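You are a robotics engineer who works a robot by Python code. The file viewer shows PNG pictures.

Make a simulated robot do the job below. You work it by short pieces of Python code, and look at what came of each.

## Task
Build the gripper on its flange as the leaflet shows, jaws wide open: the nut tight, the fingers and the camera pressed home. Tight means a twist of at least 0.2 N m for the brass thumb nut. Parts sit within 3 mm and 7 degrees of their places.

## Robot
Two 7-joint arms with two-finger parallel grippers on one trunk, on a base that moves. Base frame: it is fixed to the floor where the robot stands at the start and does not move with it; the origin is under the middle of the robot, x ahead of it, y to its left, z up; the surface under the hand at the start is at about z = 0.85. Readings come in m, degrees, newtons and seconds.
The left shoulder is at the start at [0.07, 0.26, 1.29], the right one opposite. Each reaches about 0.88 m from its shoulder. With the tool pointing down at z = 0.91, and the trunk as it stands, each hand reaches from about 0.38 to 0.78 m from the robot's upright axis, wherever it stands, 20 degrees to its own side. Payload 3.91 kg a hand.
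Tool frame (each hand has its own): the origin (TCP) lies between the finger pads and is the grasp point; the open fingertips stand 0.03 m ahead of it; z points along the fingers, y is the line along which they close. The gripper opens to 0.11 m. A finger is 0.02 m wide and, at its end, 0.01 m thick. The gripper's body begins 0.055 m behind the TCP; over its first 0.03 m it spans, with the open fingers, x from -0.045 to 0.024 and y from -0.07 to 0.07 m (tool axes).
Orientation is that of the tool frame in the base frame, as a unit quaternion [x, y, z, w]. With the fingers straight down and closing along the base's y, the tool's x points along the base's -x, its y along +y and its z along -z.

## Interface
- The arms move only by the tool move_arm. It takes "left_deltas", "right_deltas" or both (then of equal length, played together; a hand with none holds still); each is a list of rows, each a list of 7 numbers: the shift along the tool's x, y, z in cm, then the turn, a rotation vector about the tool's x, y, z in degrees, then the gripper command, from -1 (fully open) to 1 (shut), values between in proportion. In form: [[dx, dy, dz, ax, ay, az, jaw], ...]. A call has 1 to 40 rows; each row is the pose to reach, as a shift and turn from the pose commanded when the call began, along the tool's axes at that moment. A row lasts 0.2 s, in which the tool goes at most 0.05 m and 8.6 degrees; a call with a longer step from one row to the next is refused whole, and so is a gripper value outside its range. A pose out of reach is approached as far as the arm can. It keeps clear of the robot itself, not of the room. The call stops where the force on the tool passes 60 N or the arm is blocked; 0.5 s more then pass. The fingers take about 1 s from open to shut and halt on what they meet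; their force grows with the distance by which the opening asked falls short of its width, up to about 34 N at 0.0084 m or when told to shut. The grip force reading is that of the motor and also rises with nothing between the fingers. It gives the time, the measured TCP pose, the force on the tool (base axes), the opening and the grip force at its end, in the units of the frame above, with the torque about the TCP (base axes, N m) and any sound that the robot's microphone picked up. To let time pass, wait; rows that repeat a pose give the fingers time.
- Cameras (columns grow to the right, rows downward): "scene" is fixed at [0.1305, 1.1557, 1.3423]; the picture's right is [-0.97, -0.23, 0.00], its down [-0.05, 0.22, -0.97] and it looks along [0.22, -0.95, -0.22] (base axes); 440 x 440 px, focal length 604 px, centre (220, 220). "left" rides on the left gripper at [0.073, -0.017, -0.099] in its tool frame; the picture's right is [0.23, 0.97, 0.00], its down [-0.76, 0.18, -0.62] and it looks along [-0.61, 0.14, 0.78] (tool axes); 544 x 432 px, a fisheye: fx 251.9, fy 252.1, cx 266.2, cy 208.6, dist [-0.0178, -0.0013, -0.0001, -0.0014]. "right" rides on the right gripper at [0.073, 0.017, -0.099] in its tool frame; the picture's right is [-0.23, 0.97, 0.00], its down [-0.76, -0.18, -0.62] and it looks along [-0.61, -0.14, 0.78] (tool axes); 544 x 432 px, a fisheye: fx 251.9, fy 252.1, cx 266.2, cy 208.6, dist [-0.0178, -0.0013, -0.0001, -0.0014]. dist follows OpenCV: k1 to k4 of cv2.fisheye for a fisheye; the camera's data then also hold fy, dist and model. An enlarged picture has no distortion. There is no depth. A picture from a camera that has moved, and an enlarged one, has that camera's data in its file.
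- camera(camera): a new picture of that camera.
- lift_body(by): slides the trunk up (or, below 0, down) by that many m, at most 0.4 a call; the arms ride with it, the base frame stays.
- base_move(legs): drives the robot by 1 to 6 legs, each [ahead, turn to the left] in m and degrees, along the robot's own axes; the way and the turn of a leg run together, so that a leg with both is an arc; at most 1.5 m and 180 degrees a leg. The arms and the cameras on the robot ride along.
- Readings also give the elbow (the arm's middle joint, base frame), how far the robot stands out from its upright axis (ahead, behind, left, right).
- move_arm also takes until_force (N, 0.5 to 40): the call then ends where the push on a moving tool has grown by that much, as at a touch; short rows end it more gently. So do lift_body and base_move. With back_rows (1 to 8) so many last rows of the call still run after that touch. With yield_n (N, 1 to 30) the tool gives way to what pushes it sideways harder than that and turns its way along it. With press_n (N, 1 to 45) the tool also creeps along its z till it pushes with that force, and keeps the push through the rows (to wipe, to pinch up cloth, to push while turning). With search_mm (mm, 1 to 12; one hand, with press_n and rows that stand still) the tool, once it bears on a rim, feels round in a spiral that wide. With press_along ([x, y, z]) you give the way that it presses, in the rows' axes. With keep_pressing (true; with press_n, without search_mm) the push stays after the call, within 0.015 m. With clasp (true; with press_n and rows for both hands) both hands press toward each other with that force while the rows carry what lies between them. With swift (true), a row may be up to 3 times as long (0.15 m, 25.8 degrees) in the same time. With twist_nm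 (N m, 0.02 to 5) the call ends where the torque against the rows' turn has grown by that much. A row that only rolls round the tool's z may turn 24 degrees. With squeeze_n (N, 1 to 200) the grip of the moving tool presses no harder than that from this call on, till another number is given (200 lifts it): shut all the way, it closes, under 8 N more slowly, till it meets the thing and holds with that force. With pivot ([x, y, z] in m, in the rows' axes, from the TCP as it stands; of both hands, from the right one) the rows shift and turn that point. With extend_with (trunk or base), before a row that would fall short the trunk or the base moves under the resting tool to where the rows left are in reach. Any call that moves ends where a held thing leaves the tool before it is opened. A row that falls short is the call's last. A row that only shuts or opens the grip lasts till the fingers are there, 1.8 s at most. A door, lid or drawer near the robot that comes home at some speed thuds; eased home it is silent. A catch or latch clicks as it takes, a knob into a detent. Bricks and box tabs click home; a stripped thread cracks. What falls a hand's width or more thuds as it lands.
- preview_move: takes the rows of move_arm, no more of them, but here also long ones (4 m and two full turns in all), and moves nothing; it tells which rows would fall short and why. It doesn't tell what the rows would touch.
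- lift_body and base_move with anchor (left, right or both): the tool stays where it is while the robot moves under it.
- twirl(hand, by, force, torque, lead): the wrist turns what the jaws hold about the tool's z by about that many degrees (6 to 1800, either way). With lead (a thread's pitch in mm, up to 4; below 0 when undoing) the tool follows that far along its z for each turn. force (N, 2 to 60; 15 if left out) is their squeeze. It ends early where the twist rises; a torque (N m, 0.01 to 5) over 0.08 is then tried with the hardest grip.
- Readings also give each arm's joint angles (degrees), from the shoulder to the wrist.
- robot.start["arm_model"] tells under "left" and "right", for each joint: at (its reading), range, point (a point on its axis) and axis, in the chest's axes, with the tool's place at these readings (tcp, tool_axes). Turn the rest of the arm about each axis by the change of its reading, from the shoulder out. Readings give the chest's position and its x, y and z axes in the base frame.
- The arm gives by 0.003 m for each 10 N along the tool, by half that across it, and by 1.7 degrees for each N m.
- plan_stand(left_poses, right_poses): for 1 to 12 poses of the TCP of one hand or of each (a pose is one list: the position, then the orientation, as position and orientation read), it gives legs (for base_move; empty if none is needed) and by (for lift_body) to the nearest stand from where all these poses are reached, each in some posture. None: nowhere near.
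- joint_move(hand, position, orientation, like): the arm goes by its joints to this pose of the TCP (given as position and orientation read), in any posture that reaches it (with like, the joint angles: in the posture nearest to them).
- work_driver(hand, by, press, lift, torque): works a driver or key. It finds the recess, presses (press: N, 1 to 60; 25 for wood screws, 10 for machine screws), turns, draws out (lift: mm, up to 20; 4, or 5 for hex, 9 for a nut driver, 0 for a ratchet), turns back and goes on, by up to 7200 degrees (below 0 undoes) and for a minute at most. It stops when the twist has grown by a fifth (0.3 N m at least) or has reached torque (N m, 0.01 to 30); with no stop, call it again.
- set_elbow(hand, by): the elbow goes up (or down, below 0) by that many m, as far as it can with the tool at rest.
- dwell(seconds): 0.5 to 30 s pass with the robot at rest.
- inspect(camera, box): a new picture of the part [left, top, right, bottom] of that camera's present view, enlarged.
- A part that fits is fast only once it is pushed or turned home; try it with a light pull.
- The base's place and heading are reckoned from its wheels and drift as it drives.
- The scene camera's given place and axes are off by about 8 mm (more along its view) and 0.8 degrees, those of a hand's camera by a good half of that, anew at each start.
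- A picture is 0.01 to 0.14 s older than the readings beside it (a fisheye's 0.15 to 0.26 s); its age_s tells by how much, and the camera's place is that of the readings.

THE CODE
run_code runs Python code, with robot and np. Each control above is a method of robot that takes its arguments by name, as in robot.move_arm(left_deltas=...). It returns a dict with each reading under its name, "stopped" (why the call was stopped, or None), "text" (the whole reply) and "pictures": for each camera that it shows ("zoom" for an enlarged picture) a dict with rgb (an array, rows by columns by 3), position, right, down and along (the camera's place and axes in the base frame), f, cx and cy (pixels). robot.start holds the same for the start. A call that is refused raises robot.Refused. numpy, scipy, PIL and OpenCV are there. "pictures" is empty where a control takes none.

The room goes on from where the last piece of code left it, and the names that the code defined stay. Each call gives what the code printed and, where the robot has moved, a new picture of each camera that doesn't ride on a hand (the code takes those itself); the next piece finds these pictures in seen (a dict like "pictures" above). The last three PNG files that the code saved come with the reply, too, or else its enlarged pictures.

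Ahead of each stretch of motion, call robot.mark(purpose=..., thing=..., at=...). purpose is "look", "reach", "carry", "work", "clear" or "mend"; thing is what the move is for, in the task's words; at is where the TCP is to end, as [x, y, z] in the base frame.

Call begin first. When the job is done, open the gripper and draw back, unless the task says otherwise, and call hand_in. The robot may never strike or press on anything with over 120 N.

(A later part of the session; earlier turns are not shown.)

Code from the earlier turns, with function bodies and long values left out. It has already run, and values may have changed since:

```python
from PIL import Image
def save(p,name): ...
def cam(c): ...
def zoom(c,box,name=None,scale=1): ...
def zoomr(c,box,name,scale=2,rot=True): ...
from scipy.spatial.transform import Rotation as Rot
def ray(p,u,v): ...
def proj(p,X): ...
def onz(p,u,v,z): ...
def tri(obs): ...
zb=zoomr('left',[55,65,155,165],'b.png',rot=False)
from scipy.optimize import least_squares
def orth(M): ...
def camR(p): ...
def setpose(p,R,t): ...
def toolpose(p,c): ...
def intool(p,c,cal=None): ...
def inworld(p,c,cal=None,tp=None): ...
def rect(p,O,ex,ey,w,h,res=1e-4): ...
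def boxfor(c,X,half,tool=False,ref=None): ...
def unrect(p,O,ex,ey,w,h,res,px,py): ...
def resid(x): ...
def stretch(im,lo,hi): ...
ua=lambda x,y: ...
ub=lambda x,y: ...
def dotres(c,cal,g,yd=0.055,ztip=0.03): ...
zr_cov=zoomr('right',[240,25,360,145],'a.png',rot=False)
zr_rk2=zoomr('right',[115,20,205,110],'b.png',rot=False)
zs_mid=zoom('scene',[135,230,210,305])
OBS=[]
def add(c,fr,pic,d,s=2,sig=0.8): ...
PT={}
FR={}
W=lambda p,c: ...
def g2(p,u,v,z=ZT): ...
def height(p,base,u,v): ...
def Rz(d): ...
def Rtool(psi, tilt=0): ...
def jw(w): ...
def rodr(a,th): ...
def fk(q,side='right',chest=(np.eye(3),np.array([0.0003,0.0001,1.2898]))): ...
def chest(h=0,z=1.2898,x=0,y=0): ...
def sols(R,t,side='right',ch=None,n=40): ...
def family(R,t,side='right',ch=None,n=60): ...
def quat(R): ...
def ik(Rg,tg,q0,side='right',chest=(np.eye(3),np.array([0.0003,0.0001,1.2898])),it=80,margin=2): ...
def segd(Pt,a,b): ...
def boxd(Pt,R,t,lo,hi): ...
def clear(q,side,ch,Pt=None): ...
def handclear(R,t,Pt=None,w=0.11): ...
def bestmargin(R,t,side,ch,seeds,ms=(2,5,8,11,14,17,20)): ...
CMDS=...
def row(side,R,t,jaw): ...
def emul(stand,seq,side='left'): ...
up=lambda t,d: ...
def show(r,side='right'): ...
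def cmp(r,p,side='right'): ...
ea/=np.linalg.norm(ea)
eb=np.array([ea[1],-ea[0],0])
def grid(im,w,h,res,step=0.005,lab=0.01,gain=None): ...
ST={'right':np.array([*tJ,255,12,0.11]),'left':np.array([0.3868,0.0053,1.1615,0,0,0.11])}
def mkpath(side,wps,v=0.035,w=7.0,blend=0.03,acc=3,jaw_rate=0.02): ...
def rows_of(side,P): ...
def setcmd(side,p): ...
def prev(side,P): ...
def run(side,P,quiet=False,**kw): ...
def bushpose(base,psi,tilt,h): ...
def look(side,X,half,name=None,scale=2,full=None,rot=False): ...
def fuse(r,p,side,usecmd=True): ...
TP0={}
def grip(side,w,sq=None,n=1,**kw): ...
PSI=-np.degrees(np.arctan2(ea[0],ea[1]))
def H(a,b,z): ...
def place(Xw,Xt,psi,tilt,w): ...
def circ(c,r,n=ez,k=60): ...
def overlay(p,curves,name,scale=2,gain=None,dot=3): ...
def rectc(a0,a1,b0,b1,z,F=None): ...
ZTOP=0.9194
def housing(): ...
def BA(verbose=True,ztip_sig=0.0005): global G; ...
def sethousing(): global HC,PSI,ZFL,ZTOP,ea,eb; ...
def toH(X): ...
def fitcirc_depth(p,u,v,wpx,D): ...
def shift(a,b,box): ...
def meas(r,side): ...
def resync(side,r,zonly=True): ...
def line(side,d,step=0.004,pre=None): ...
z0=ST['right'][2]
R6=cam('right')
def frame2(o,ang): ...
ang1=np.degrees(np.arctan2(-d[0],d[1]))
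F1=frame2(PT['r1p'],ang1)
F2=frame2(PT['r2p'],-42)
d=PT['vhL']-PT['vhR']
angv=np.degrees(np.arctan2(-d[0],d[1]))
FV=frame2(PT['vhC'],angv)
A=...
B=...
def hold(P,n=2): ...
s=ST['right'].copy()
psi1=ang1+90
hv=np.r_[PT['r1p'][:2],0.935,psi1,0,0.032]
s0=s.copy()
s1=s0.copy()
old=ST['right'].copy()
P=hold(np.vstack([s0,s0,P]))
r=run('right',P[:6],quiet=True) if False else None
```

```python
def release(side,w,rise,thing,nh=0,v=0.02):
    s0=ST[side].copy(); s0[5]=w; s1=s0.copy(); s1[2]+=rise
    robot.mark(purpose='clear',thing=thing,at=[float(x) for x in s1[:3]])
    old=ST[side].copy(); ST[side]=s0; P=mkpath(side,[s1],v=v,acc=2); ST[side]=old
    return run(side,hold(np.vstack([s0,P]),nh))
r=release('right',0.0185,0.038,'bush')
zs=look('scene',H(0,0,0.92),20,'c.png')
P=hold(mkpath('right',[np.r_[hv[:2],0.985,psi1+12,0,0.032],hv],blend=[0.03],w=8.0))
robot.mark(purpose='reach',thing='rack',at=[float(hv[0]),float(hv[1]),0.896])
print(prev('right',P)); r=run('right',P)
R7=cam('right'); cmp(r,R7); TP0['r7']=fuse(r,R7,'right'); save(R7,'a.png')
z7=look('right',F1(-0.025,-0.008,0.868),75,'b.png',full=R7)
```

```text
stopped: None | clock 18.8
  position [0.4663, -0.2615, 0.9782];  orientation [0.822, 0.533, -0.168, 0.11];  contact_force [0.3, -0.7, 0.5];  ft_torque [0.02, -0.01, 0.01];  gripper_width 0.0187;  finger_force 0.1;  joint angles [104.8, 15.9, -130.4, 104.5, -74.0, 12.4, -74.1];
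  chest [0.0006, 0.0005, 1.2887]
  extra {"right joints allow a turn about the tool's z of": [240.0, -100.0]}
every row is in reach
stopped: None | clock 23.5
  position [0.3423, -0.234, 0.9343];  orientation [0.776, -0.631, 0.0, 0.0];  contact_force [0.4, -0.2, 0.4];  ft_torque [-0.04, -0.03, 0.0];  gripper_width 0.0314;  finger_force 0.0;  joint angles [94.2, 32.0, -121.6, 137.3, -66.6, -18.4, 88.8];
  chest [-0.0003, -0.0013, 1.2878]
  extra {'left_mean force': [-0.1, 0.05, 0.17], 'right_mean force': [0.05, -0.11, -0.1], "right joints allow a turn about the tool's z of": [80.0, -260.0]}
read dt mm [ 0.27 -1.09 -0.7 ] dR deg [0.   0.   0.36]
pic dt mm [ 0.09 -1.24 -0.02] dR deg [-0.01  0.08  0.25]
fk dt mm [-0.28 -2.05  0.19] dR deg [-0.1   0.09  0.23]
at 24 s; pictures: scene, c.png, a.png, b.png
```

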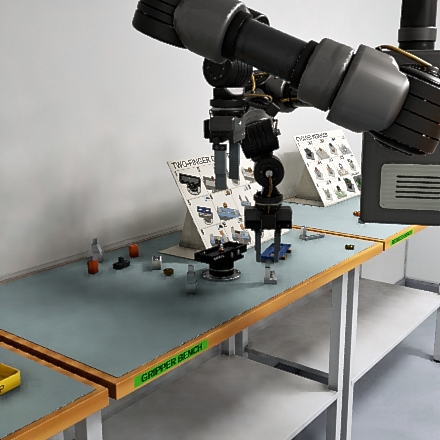

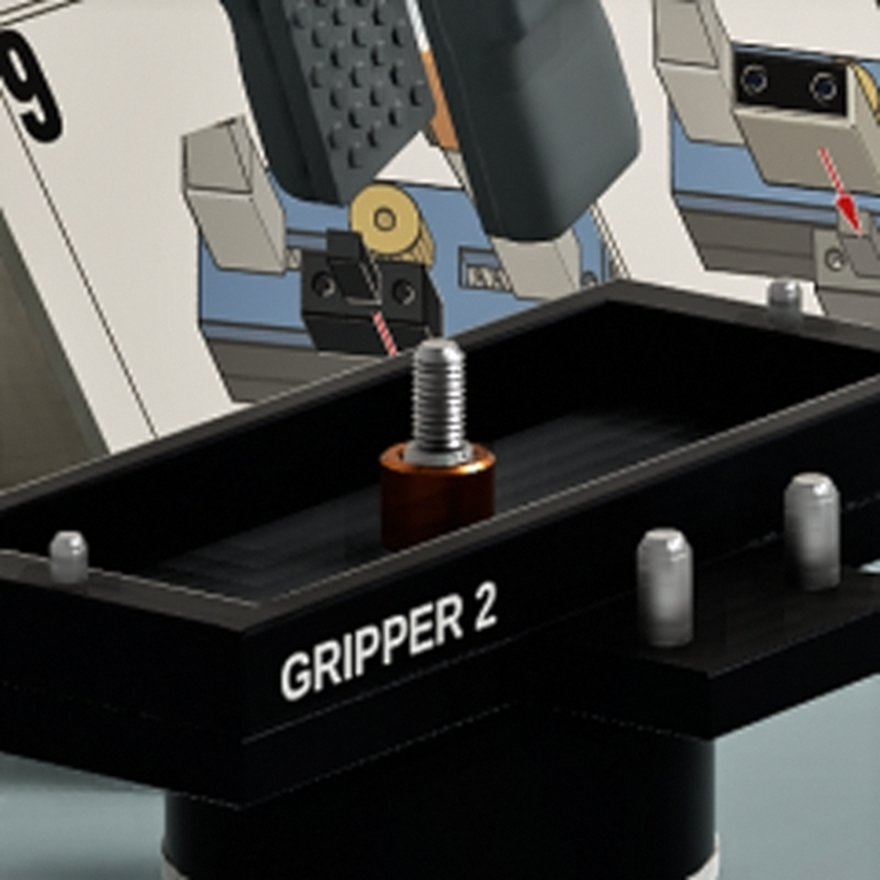

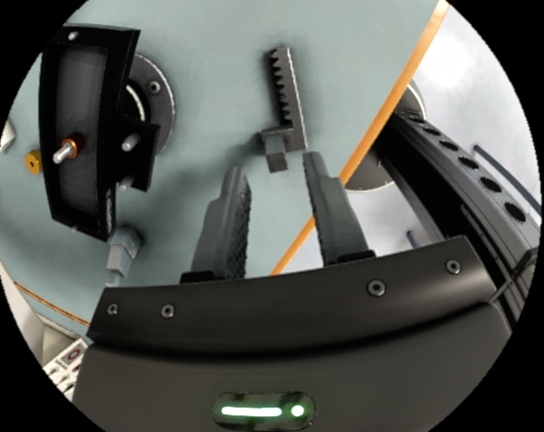

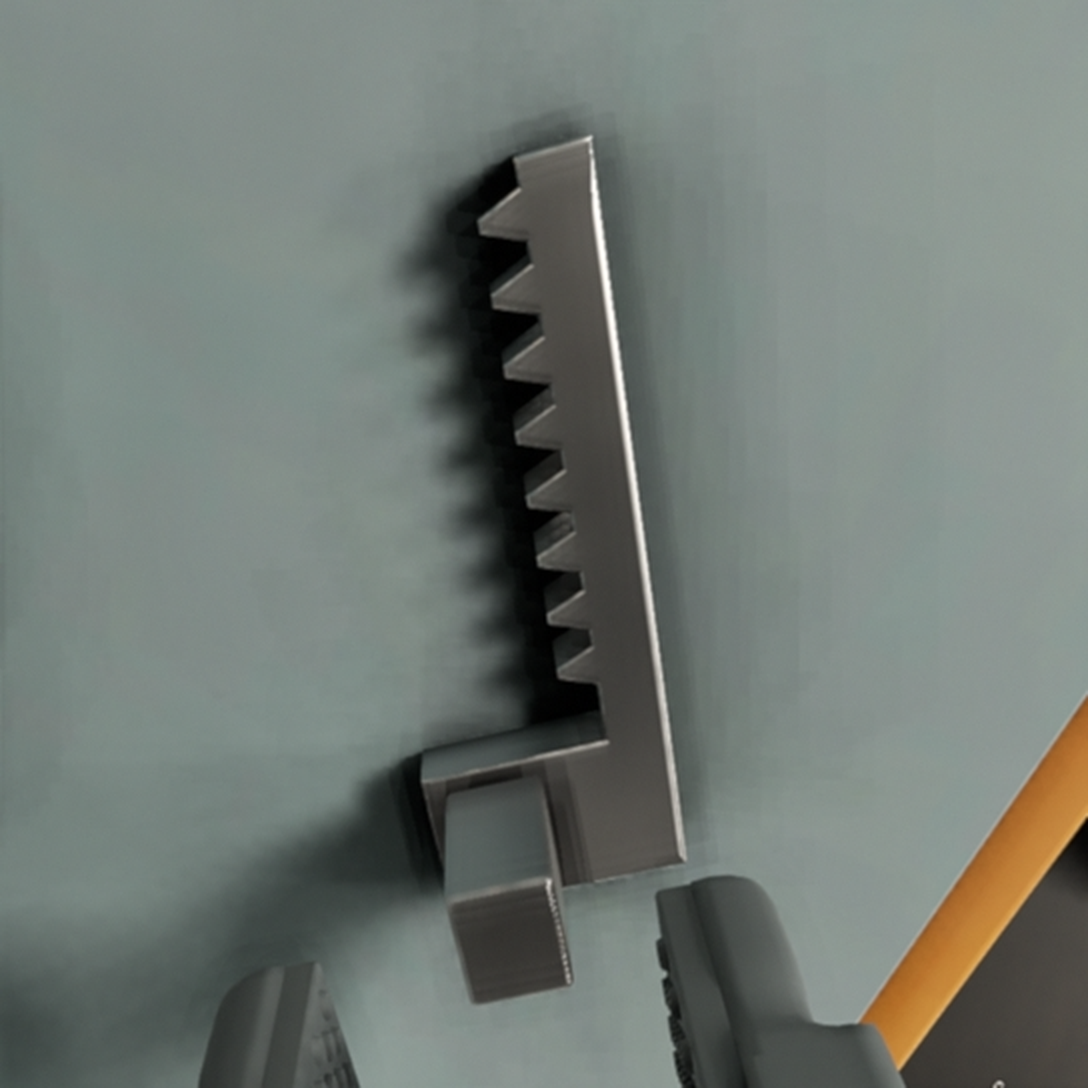

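```python
z7h=look('right',H(0,-0.01,0.922),105,'a.png',full=R7)
p=inworld(z7,'right',None,TP0['r7'])
A=grid(rect(p,F1(-0.03,-0.008,PT['r1a'][2]),-F1.a,-F1.b,0.09,0.045,6e-5),0.09,0.045,6e-5,0.001,0.01,gain=0.7)
A.save('b.png')
grid(rect(p,F1(0,0,PT['r1p'][2]),-F1.a,-F1.b,0.03,0.03,5e-5),0.03,0.03,5e-5,0.001,0.005,gain=0.7).save('c.png')
```

```text
at 24 s; pictures: a.png, b.png, c.png
```

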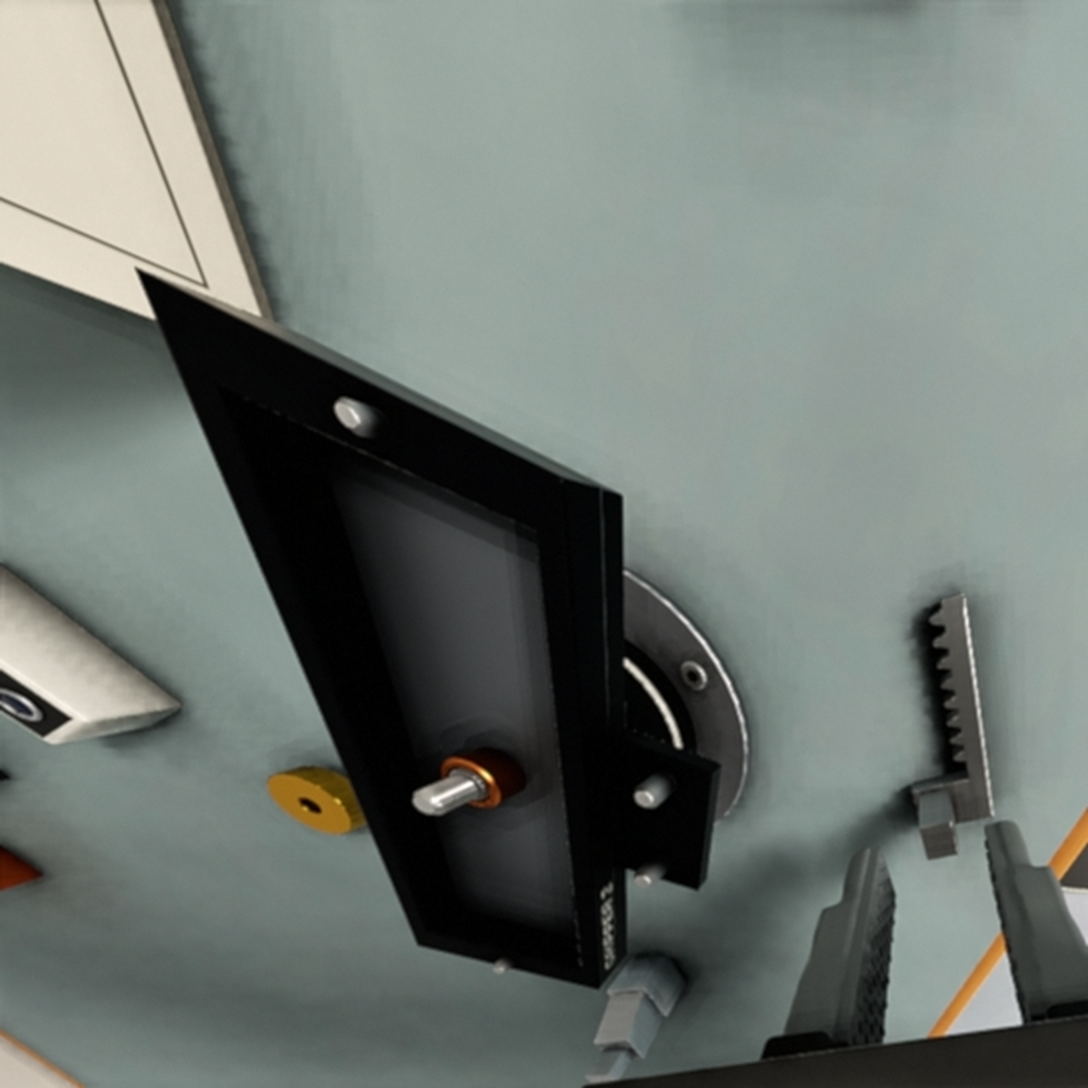

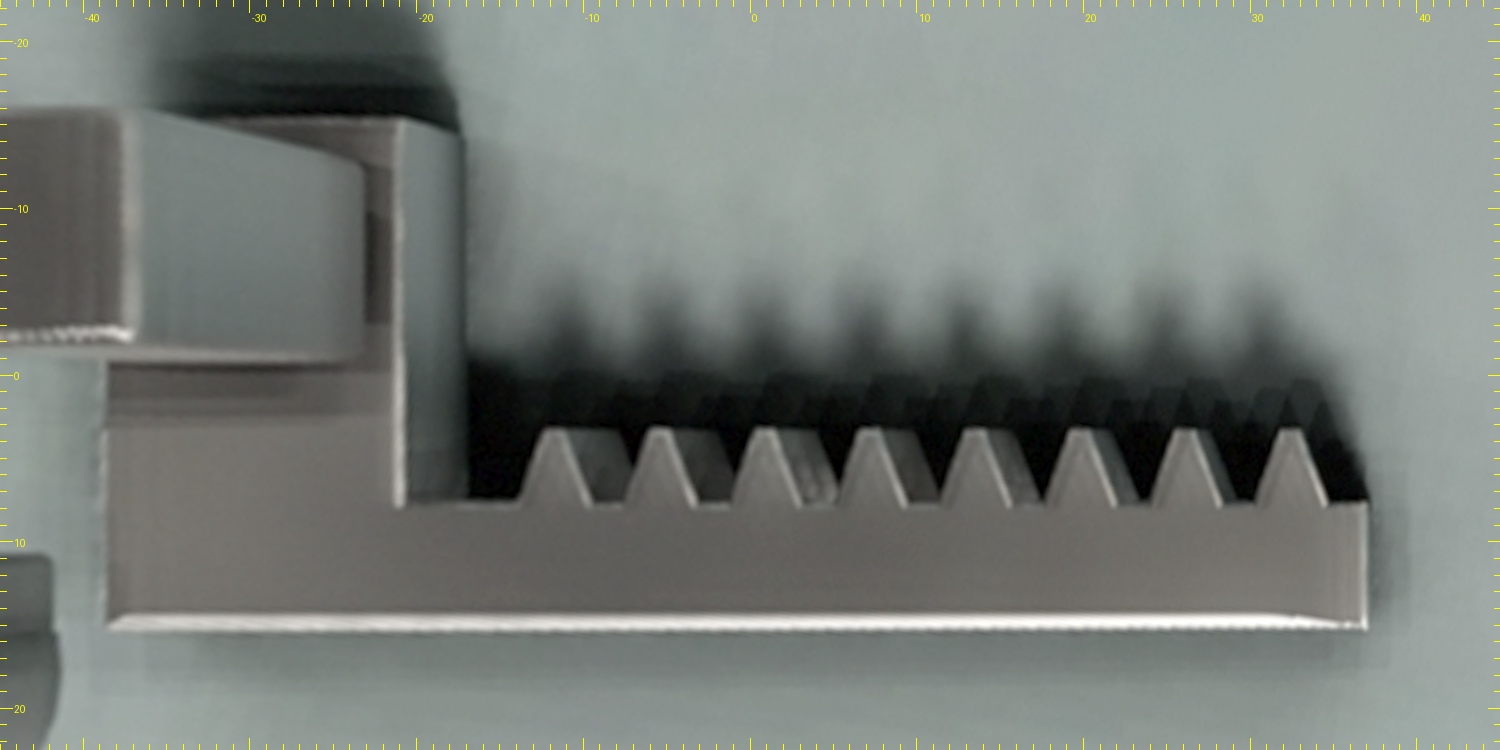

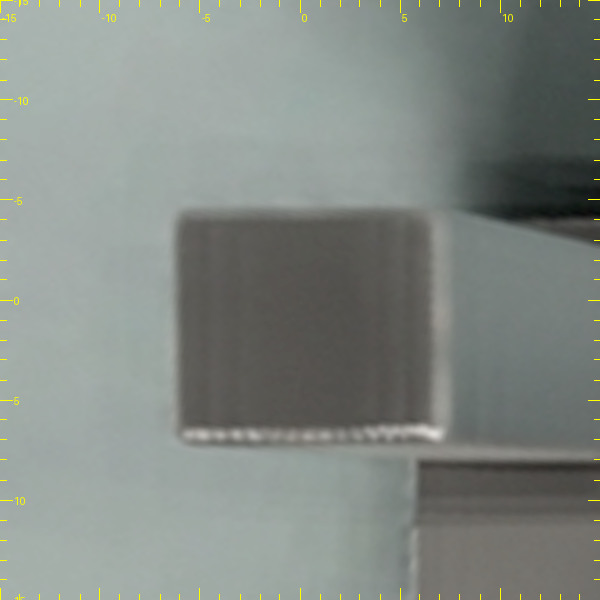

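```python
add('right','r7',z7h,dict(pinR=(345,413),cBR=(136,268),stud=(423,803),cpR=(645,797),pinL=(498,967),cBL=(417,944),cpL=(642,879)),sig=1.2)
add('right','r7',z7,dict(r1a=(686,861),r1b=(591,136),r1p=(511,941)),sig=1.0)
BA()
print(PT['r1p'],PT['r1a'],PT['r1b'],(FR['r7'][1]-CMDS['right']['t'])*1000,np.degrees(Rot.from_matrix(FR['r7'][0]@CMDS['right']['R'].T).as_rotvec()))
```

```text
right [-0.8  -5.28  6.59  7.55  0.99 -0.87] +- [0.25 0.18 0.56 0.93 1.   0.8 ]
left [-0.78 -0.23 -1.03  6.56 10.21 -1.63] +- [0.28 0.2  0.58 1.04 1.53 0.92]
scene [  5.18  -7.48 -11.64   4.61  -0.14   1.63] +- [1.93 2.33 1.79 0.87 1.44 1.22]
g [2.0835 4.1709 4.4925] 0.05522527024469142 0.029911230333164975 rms 0.5012336779848561
{'left0': array([ 0.29, -0.3 ,  0.44, -0.8 , -0.47,  1.07]), 'r1': array([-0.92,  0.47, -0.09,  1.75,  0.44, -0.29]), 'r5': array([ 0.31, -0.34, -0.13, -0.89,  0.13, -0.26]), 'r7': array([ 0.65,  0.51, -0.34,  0.03, -0.23,  0.61]), 'right0': array([-0.53, -0.25,  0.18, -0.15,  1.14,  0.45])}
HC [ 0.4636 -0.2679  0.    ] -24.338425088614542 0.9192317724397651 0.9312624239031597
[ 0.3416 -0.2334  0.8899] [ 0.3185 -0.2291  0.8607] [ 0.3334 -0.3026  0.8607] [ 0.6192 -0.6387 -0.4118] [-0.0343  0.0435  0.314 ]
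at 24 s; pictures: none, as the robot has not moved
```

```python
Rt,tt=FR['r7']; p=inworld(z7,'right',None,FR['r7'])
pc=onz(p,511/2,941/2,0.8899); A_=onz(p,686/2,861/2,0.8606);B_=onz(p,591/2,136/2,0.8606); d=A_-B_; ang=np.degrees(np.arctan2(-d[0],d[1]))
def yawof(R): return np.degrees(np.arctan2(-R[1,0],-R[0,0]))%360
print(pc,ang,yawof(Rt))
g=ST['right'].copy(); g[:2]+=(pc-tt)[:2]; g[2]=0.8968; g[3]+=ang+90-yawof(Rt); g[5]=0.024
print(g-ST['right'])
r=run('right',mkpath('right',[g],v=0.014,acc=2),quiet=True)
r=grip('right',0.0,30,n=2)
R8=cam('right'); cmp(r,R8); TP0['r8']=fuse(r,R8,'right')
z8=look('right',F1(-0.025,-0.008,0.865),105,'b.png',full=R8)
```

```text
[ 0.3415 -0.2336  0.8899] 11.461552025325043 101.72426387983981
[-0.0012 -0.0001 -0.0382 -0.2627  0.     -0.008 ]
stopped: None | clock 26.4
  position [0.3403, -0.2341, 0.8957];  orientation [0.773, -0.634, -0.001, 0.002];  contact_force [1.1, -0.5, 0.6];  ft_torque [-0.02, -0.08, -0.01];  gripper_width 0.0116;  finger_force 27.4;  joint angles [87.6, 31.6, -123.6, 132.0, -64.0, -24.0, 84.0];
  chest [0.0006, -0.0016, 1.295]
  extra {'left_mean force': [0.01, 0.23, -0.01], 'right_mean force': [-0.04, 0.53, 0.14], "right joints allow a turn about the tool's z of": [80.0, -250.0]}
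read dt mm [-0.57 -1.14 -1.1 ] dR deg [-0.1   0.23  0.14]
pic dt mm [-1.06 -0.77 -0.92] dR deg [0.07 0.13 0.15]
fk dt mm [-0.33 -1.81  0.63] dR deg [-0.06  0.11  0.23]
at 26 s; pictures: scene, b.png
```

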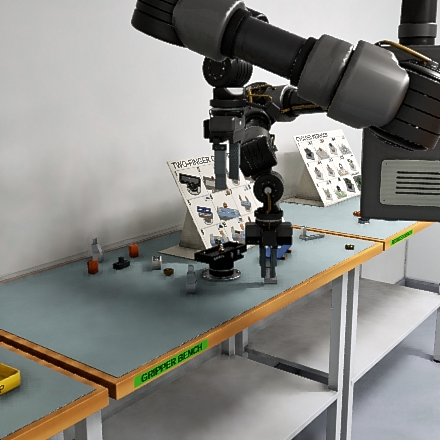

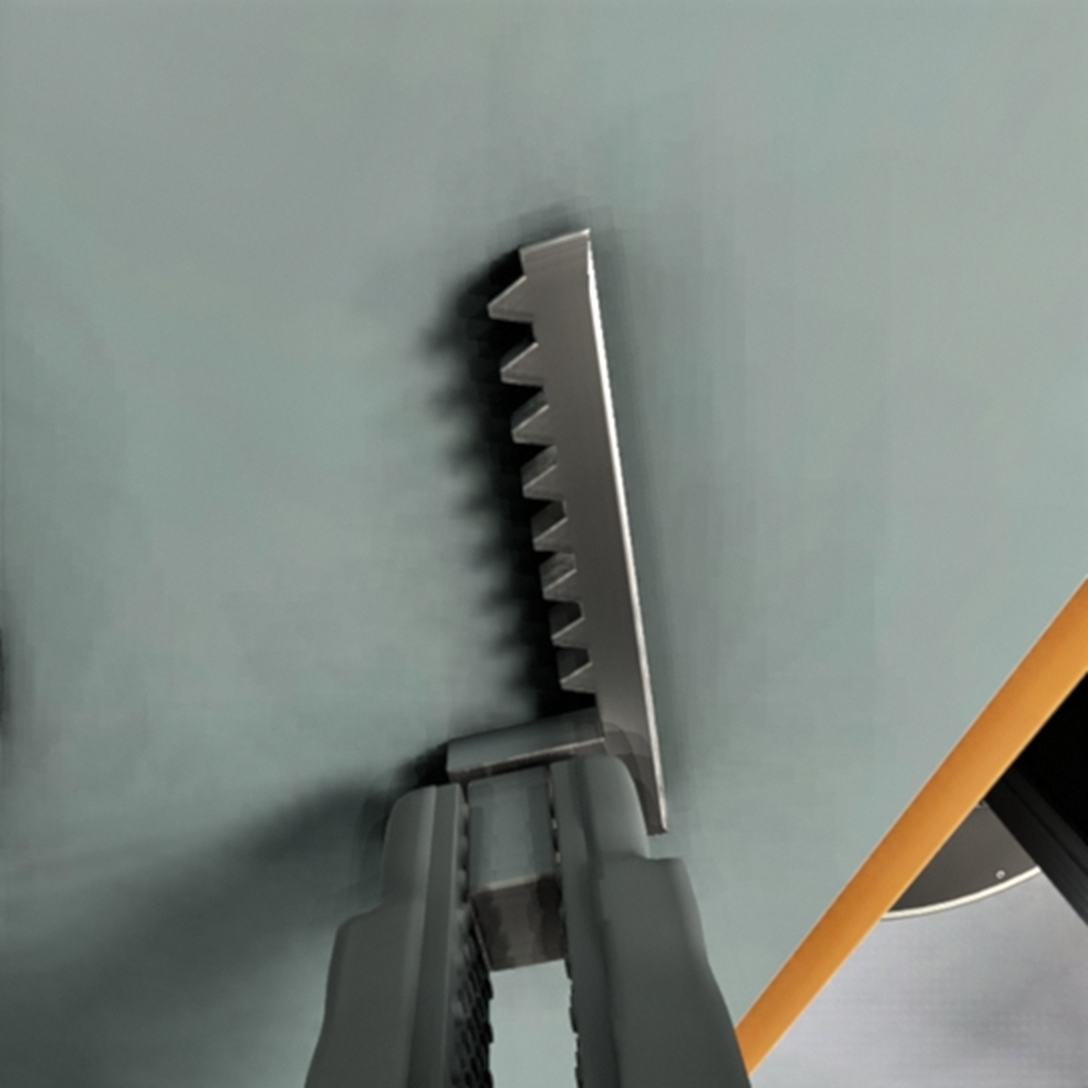

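```python
Rt,tt=TP0['r8']; p=inworld(z8,'right',None,TP0['r8'])
for n,(u,v) in dict(a=(666,831),b=(589,229),c=(520,249),d=(604,742),e=(448,772)).items(): print(n,Rt.T@(onz(p,u/2,v/2,0.8606)-tt)*1000)
rk_bot=Rt.T@(np.r_[pc[:2],0.8504]-tt); print(rk_bot)
rk_bot=np.array([0,0,rk_bot[2]])
s=ST['right'].copy()
hov=place(H(0.0517,0.0004,0.9228),rk_bot,PSI+90-0.25,0,0)
w1=s.copy(); w1[2]=0.99; w1[3]-=5
w2=hov.copy(); w2[2]=0.995
P=hold(mkpath('right',[w1,w2,hov],blend=[0.03,0.02],v=0.028))
for q in P: 
    Rq=Rtool(q[3]); print(np.round(toH(q[:3]+Rq@[0,0,rk_bot[2]])*1000),np.round(toH(q[:3]+Rq@[0.067,0.01,rk_bot[2]])*1000))
print(prev('right',P))
```

```text
a [-8.5295 21.5313 36.1291]
b [66.7593 21.6485 36.1296]
c [66.7457 14.1972 36.1086]
d [ 8.2181 14.4739 36.1093]
e [ 8.6398 -8.546  36.0446]
[-0.0001 -0.0012  0.0463]
[ -19. -126.  860.] [-79. -96. 860.]
[ -19. -126.  879.] [-80. -97. 879.]
[ -19. -126.  907.] [-81. -99. 907.]
[ -16. -121.  934.] [-79. -97. 934.]
[ -4. -99. 945.] [-69. -81. 945.]
[ 10. -74. 946.] [-57. -63. 946.]
[ 24. -50. 947.] [-44. -46. 947.]
[ 38. -25. 948.] [-30. -28. 948.]
[ 49.  -4. 945.] [-18. -13. 945.]
[ 52.   0. 931.] [-15. -10. 931.]
[ 52.   0. 923.] [-15. -10. 923.]
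[ 52.   0. 923.] [-15. -10. 923.]
[ 52.   0. 923.] [-15. -10. 923.]
every row is in reach
at 26 s; pictures: scene
```

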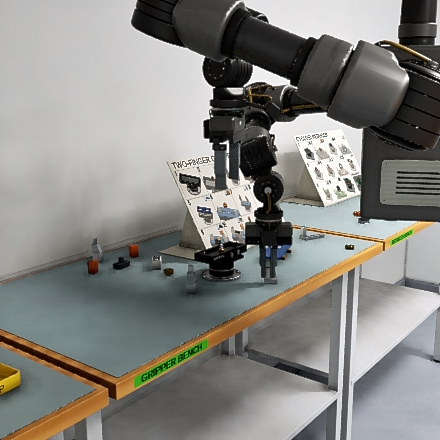

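```python
P=hold(mkpath('right',[w1,w2,hov],blend=[0.03,0.02],v=0.024,acc=4))
robot.mark(purpose='carry',thing='rack',at=[float(x) for x in hov[:3]-[0,0,0.0145]])
r=run('right',P)
R9=cam('right'); cmp(r,R9); TP0['r9']=fuse(r,R9,'right'); save(R9,'c.png')
z9=look('right',H(0.01,-0.012,0.925),100,'a.png',full=R9)
zs9=look('scene',H(0.025,-0.01,0.925),25,'b.png')
```

```text
stopped: None | clock 29.7
  position [0.4855, -0.2209, 0.9679];  orientation [-0.539, 0.842, 0.0, 0.001];  contact_force [0.5, 0.0, -0.9];  ft_torque [0.02, 0.0, 0.02];  gripper_width 0.0116;  finger_force 27.5;  joint angles [99.8, 29.2, -118.5, 109.7, -64.9, 0.2, 103.2];
  chest [0.0005, 0.0002, 1.2906]
  extra {'left_mean force': [0.76, 0.58, 0.11], 'right_mean force': [0.15, -0.1, -1.34], "right joints allow a turn about the tool's z of": [70.0, -280.0]}
read dt mm [ 0.21  0.09 -1.17] dR deg [ 0.06 -0.1  -0.16]
pic dt mm [ 1.06 -0.34 -0.39] dR deg [ 0.1  -0.35 -0.07]
fk dt mm [ 0.18 -0.28 -0.34] dR deg [-0.02 -0.14 -0.19]
at 30 s; pictures: scene, c.png, a.png, b.png
```

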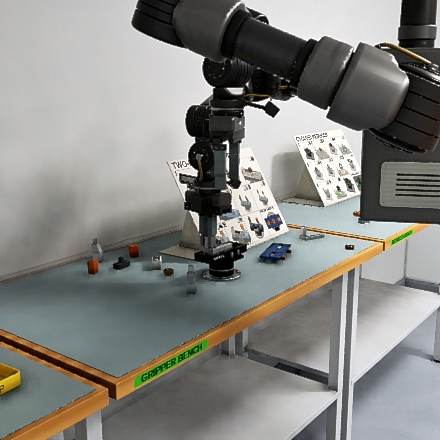

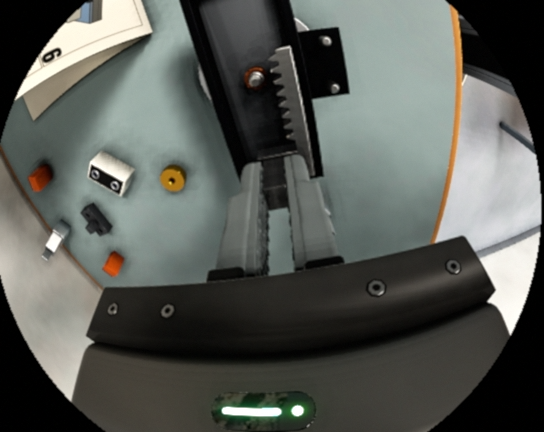

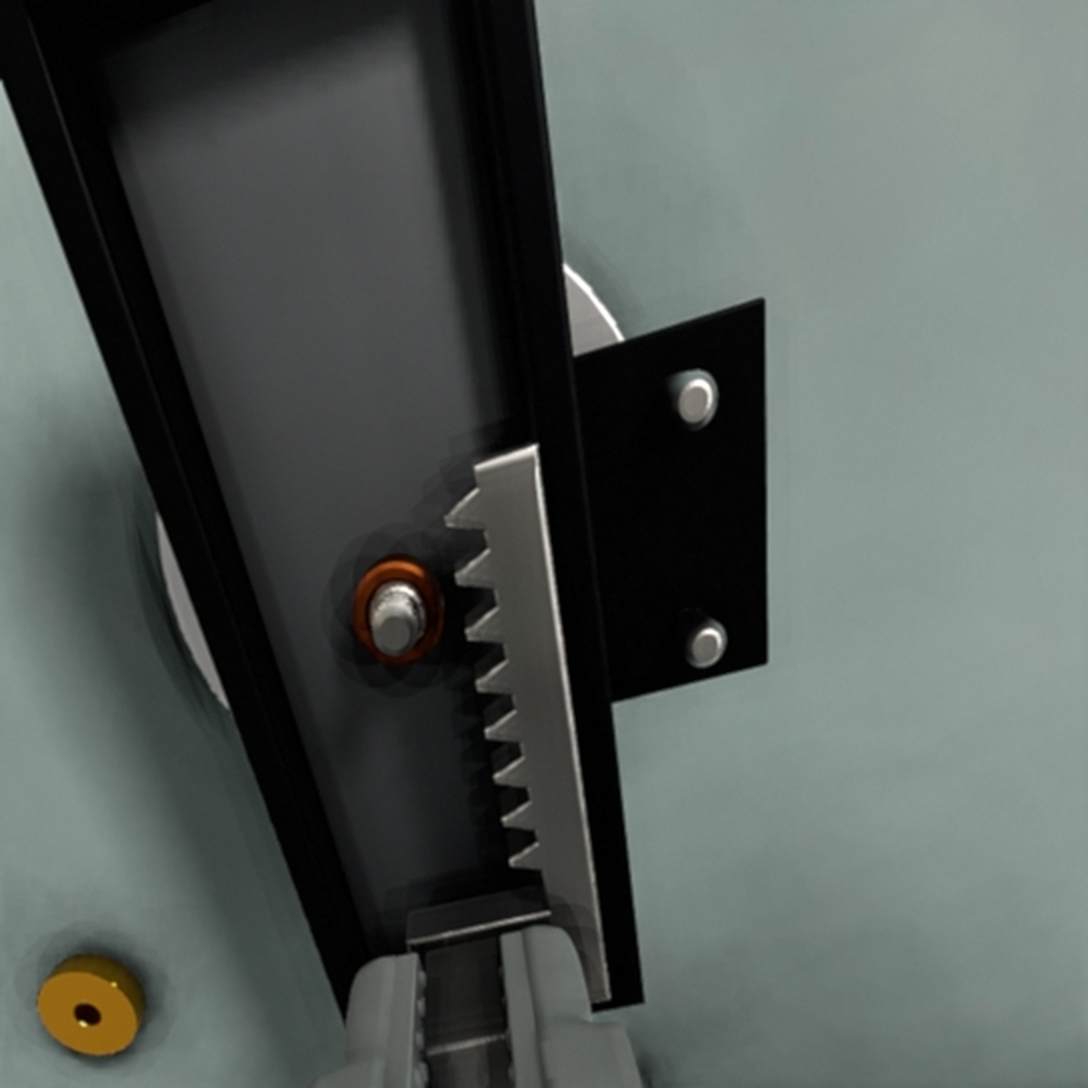

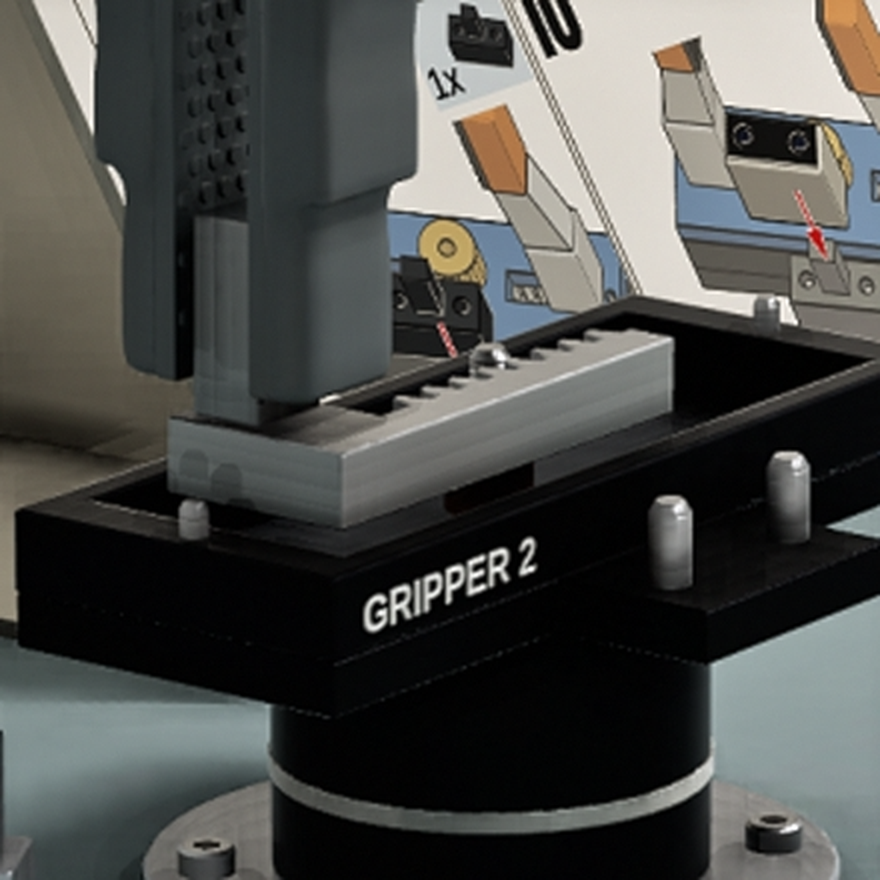

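```python
def loc(side,tp0,obs,sp=0.001,sr=0.002,verbose=True):
    def tp(x): return (Rot.from_rotvec(x[3:]).as_matrix()@tp0[0],tp0[1]+x[:3])
    def res(x):
        r=[]
        for pic,d in obs:
            p=inworld(pic,side,None,tp(x))
            for n,uv in d.items(): r.append((proj(p,PT[n] if isinstance(n,str) else np.array(n))[0]-np.array(uv)/2)/0.9)
        return np.r_[np.concatenate(r),x[:3]/sp,x[3:]/sr]
    s=least_squares(res,np.zeros(6),x_scale=0.001)
    if verbose: print('loc corr',np.round(s.x*1000,2),'res',np.round(s.fun[:-6],1))
    return tp(s.x)
d9=dict(stud=(391,630),cpR=(696,398),cpL=(707,645),cFL=(644,1003))
add('right','r9',z9,d9,sig=0.8); add('right','r9',z9,dict(nut=(88,1013)))
add('scene','scene0',zs_mid,dict(nut=(395,464)))
add('right','r9',z9,dict(k1a=(610,1000),k1b=(538,444),k1e=(409,945)),sig=0.8)
add('scene','scene0',zs9,dict(k1a=(342,453),k1b=(673,338),k1e=(169,418),cFL=(334,574),cBL=(16,510),pinL=(193,504),cpL=(670,499),cpR=(789,455),pinR=(767,299),cBR=(634,295)),sig=0.8)
BA()
for n in('k1a','k1b','k1e','cFL','cBL','cFR','cBR','pinL','pinR','cpL','cpR','stud','nut'): print(n,np.round(toH(PT[n])*1000,2))
p=inworld(z9,'right',None,FR['r9'])
grid(rect(p,H(0.0,0,ZTOP),-ea,-eb,0.15,0.07,1e-4),0.15,0.07,1e-4,0.001,0.01,gain=0.45).save('a.png')
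```

```text
right [-0.85 -5.27  6.61  7.68  1.27 -0.85] +- [0.23 0.17 0.54 0.89 0.95 0.77]
left [-0.78 -0.22 -0.99  6.63 10.07 -1.71] +- [0.26 0.19 0.56 1.02 1.51 0.9 ]
scene [  5.17  -7.48 -11.8    4.56  -0.23   1.6 ] +- [1.85 2.28 1.7  0.82 1.28 1.18]
g [2.083  4.17   4.4959] 0.05520903876327618 0.029914040669029328 rms 1.272122494836413
{'left0': array([ 0.37, -0.34,  0.46, -0.56, -0.28,  0.69]), 'r1': array([-1.  ,  0.59, -0.23,  0.94,  0.19, -0.3 ]), 'r5': array([ 0.29, -0.38, -0.23, -0.51,  0.27,  0.06]), 'r7': array([ 0.66,  0.52, -0.42,  0.07, -0.08,  0.26]), 'r9': array([ 0.29,  0.01,  0.27, -0.04, -0.1 , -0.04]), 'right0': array([-0.66, -0.25,  0.18, -0.08,  0.59,  0.32])}
  big r9 k1e [-7.2606 11.5908]
  big scene0 k1e [16.1346 -0.6672]
  big scene0 cFL [-0.9243  1.9018]
  big scene0 pinL [ 0.62   -1.5782]
HC [ 0.4636 -0.268   0.    ] -24.31984524090071 0.9193293332876317 0.9312040273473517
k1a [ 60.93 -20.94 933.22]
k1b [-14.7  -21.25 932.96]
k1e [ 48.84  13.27 929.78]
cFL [ 71.77 -27.82 919.33]
cBL [ 72.14  27.83 919.24]
cFR [-71.66 -27.55 919.27]
cBR [-71.3   27.81 919.24]
pinL [ 66.94  -0.03 924.14]
pinR [-66.95  -0.03 924.21]
cpL [ 13.95 -41.99 919.51]
cpR [-14.03 -42.01 919.46]
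stud [  0.01   0.03 931.2 ]
nut [ 78.14 107.77 863.5 ]
at 30 s; pictures: a.png
```

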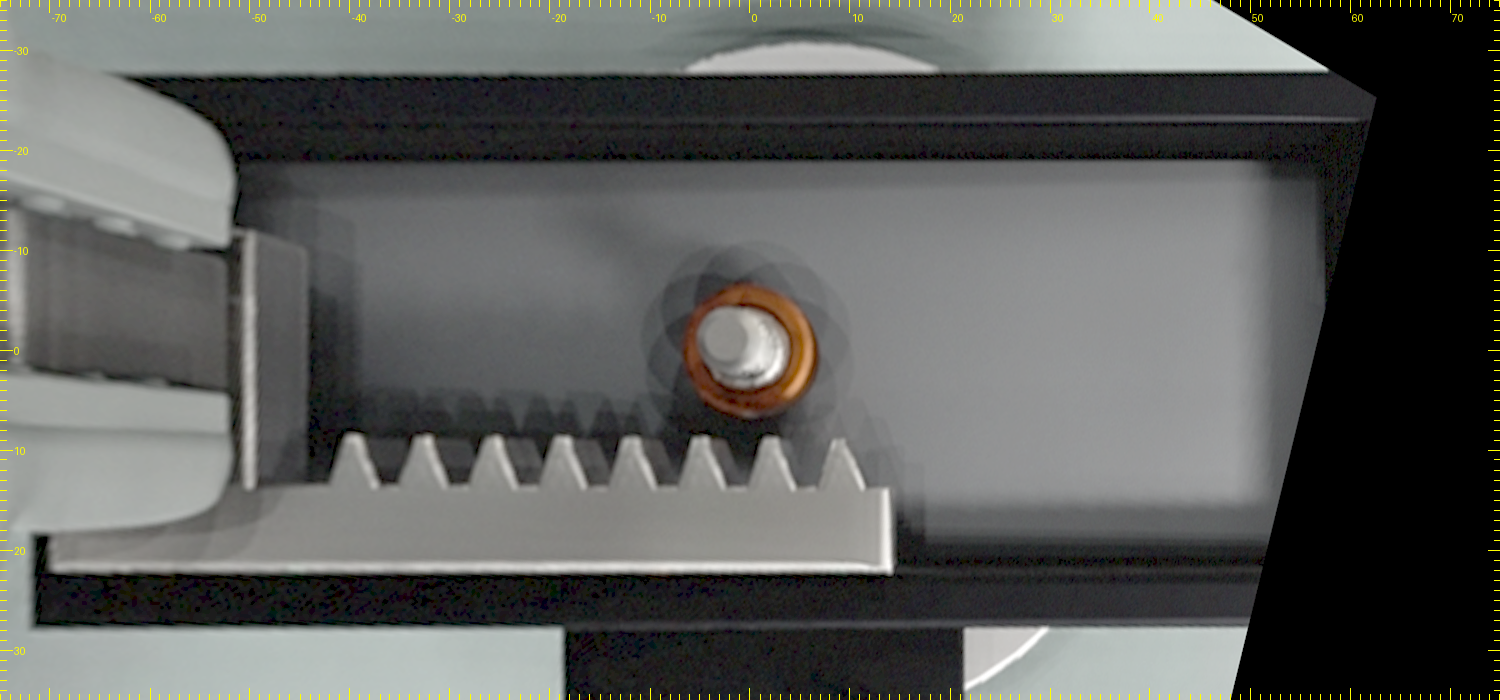

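```python
OBS[:]=[o for o in OBS if o[3]!='k1e']; BA(False)
for n in('k1a','k1b'): print(n,np.round(toH(PT[n])*1000,2))
z0=ST['right'][2]
P=hold(line('right',[0,0,-0.015],0.003,pre=np.r_[-0.00055*eb+0.00045*ea+[0,0,-0.001],0.24]))
r=run('right',P,until_force=4)
print('went',(meas(r,'right')[2]-z0)*1000)
if r['stopped']: resync('right',r)
R10=cam('right'); cmp(r,R10); TP0['r10']=fuse(r,R10,'right',False)
z10=look('right',H(0.01,-0.012,0.92),110,'a.png',full=R10)
zs10=look('scene',H(0.025,-0.01,0.925),25,'b.png')
```

```text
k1a [ 60.85 -20.96 933.2 ]
k1b [-14.66 -21.32 933.  ]
STOPPED stopped in row 8 (right hand): the force on the tool changed by as much as was asked; the commanded pose now lies on the row's line, as far along as the tool got
stopped: stopped in row 8 (right hand): the force on the tool changed by as much as was asked; the commanded pose now lies on the row's line, as far along as the tool got | clock 31.7
  position [0.4855, -0.2215, 0.9548];  orientation [-0.544, 0.839, 0.0, 0.002];  contact_force [-0.6, 0.2, -2.0];  ft_torque [0.01, -0.04, 0.0];  gripper_width 0.0116;  finger_force 27.4;  joint angles [98.0, 29.0, -118.8, 108.7, -64.1, -1.2, 101.9];
  chest [0.0006, 0.0002, 1.2905]
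  extra {'left_mean force': [-0.04, -0.52, 1.11], 'right_mean force': [-0.16, 1.23, -0.25], "right joints allow a turn about the tool's z of": [70.0, -280.0], 'stopped in row 8 (right hand)': "the force on the tool changed by as much as was asked; the commanded pose now lies on the row's line, as far along as the tool got"}
went -14.476546597349982
read dt mm [ 0.52 -1.14 -0.09] dR deg [ 0.12 -0.19  0.27]
pic dt mm [ 0.04 -2.71 -0.29] dR deg [ 0.13 -0.21  0.08]
fk dt mm [ 0.43 -0.48 -0.41] dR deg [ 0.09 -0.14  0.12]
at 32 s; pictures: scene, a.png, b.png
```

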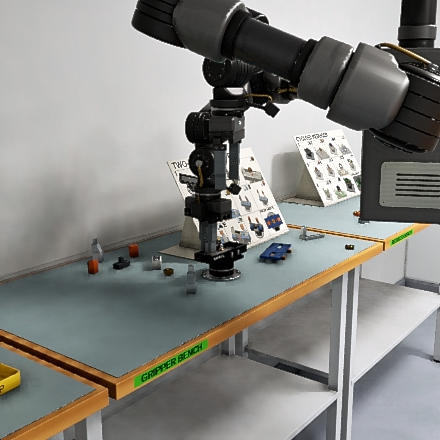

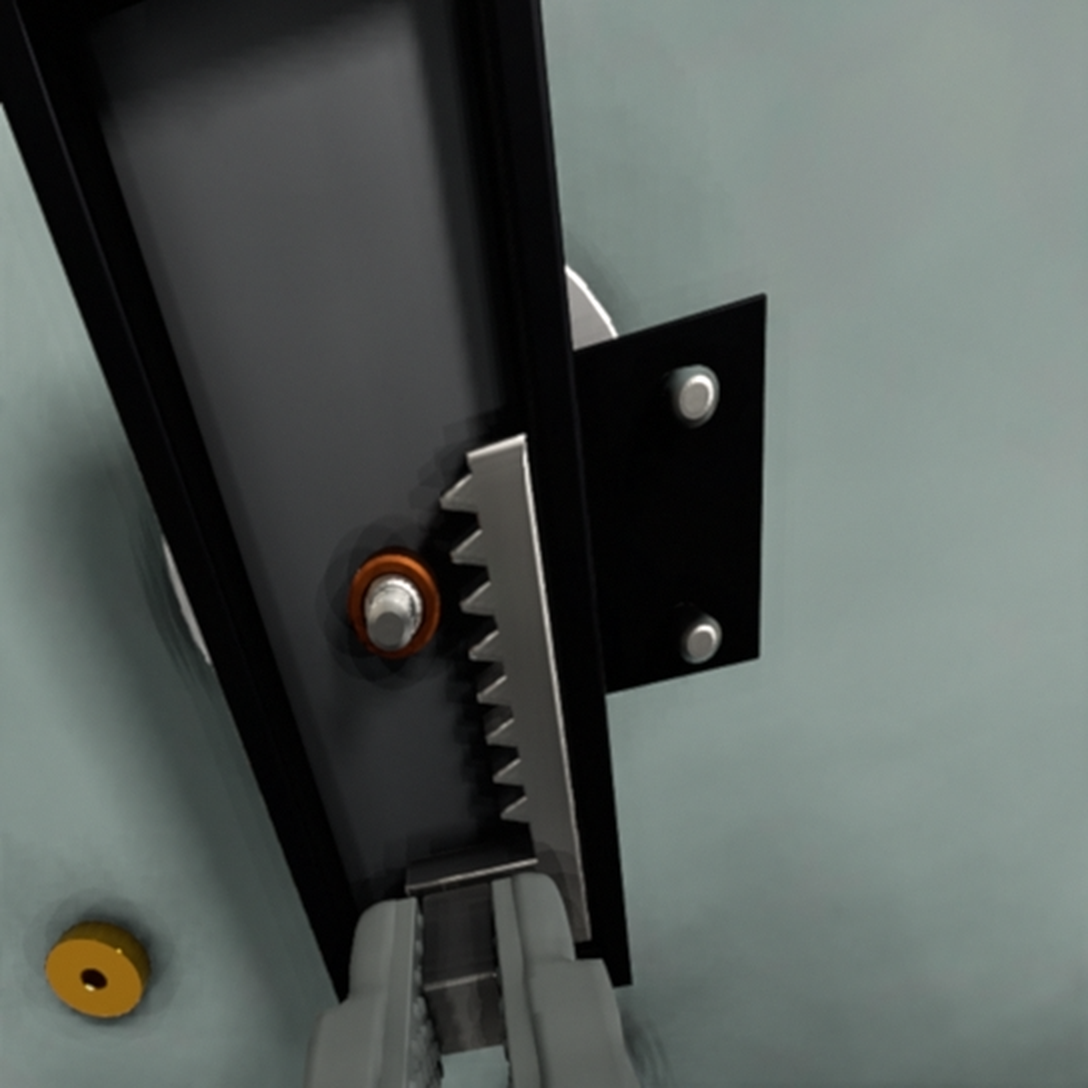

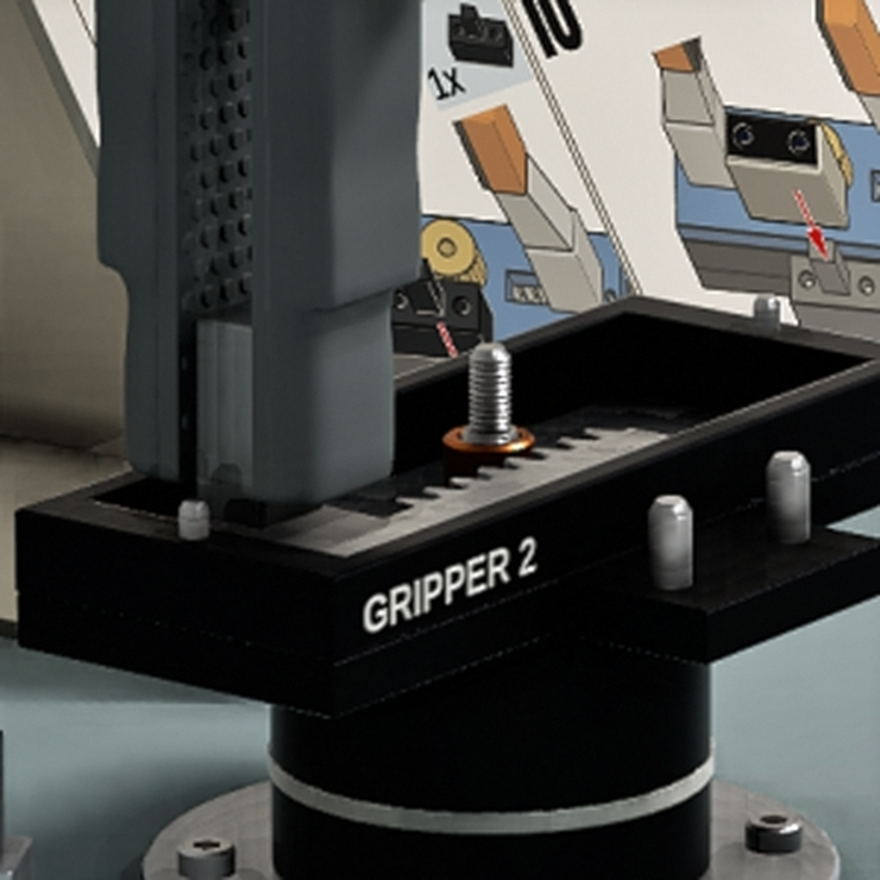

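```python
tp=loc('right',TP0['r10'],[(z10,dict(stud=(387,628),cpR=(697,396),cpL=(702,639),cFL=(632,985),nut=(93,979)))])
p=inworld(z10,'right',None,tp)
for zt in(0.9186,):
    print([np.round(toH(onz(p,u/2,v/2,zt))*1000,2) for u,v in[(592,939),(526,434)]])
grid(rect(p,H(0.02,-0.005,0.9186),-ea,-eb,0.11,0.06,7e-5),0.11,0.06,7e-5,0.001,0.01,gain=0.45).save('a.png')
```

```text
loc corr [-0.09  0.51 -0.51  0.61  0.2  -0.48] res [ 0.5 -0.9 -0.2 -0.3 -0.2  1.2 -0.3  0.2  0.6 -0. ]
[array([ 60.38, -21.68, 918.6 ]), array([-14.95, -21.29, 918.6 ])]
at 32 s; pictures: a.png
```

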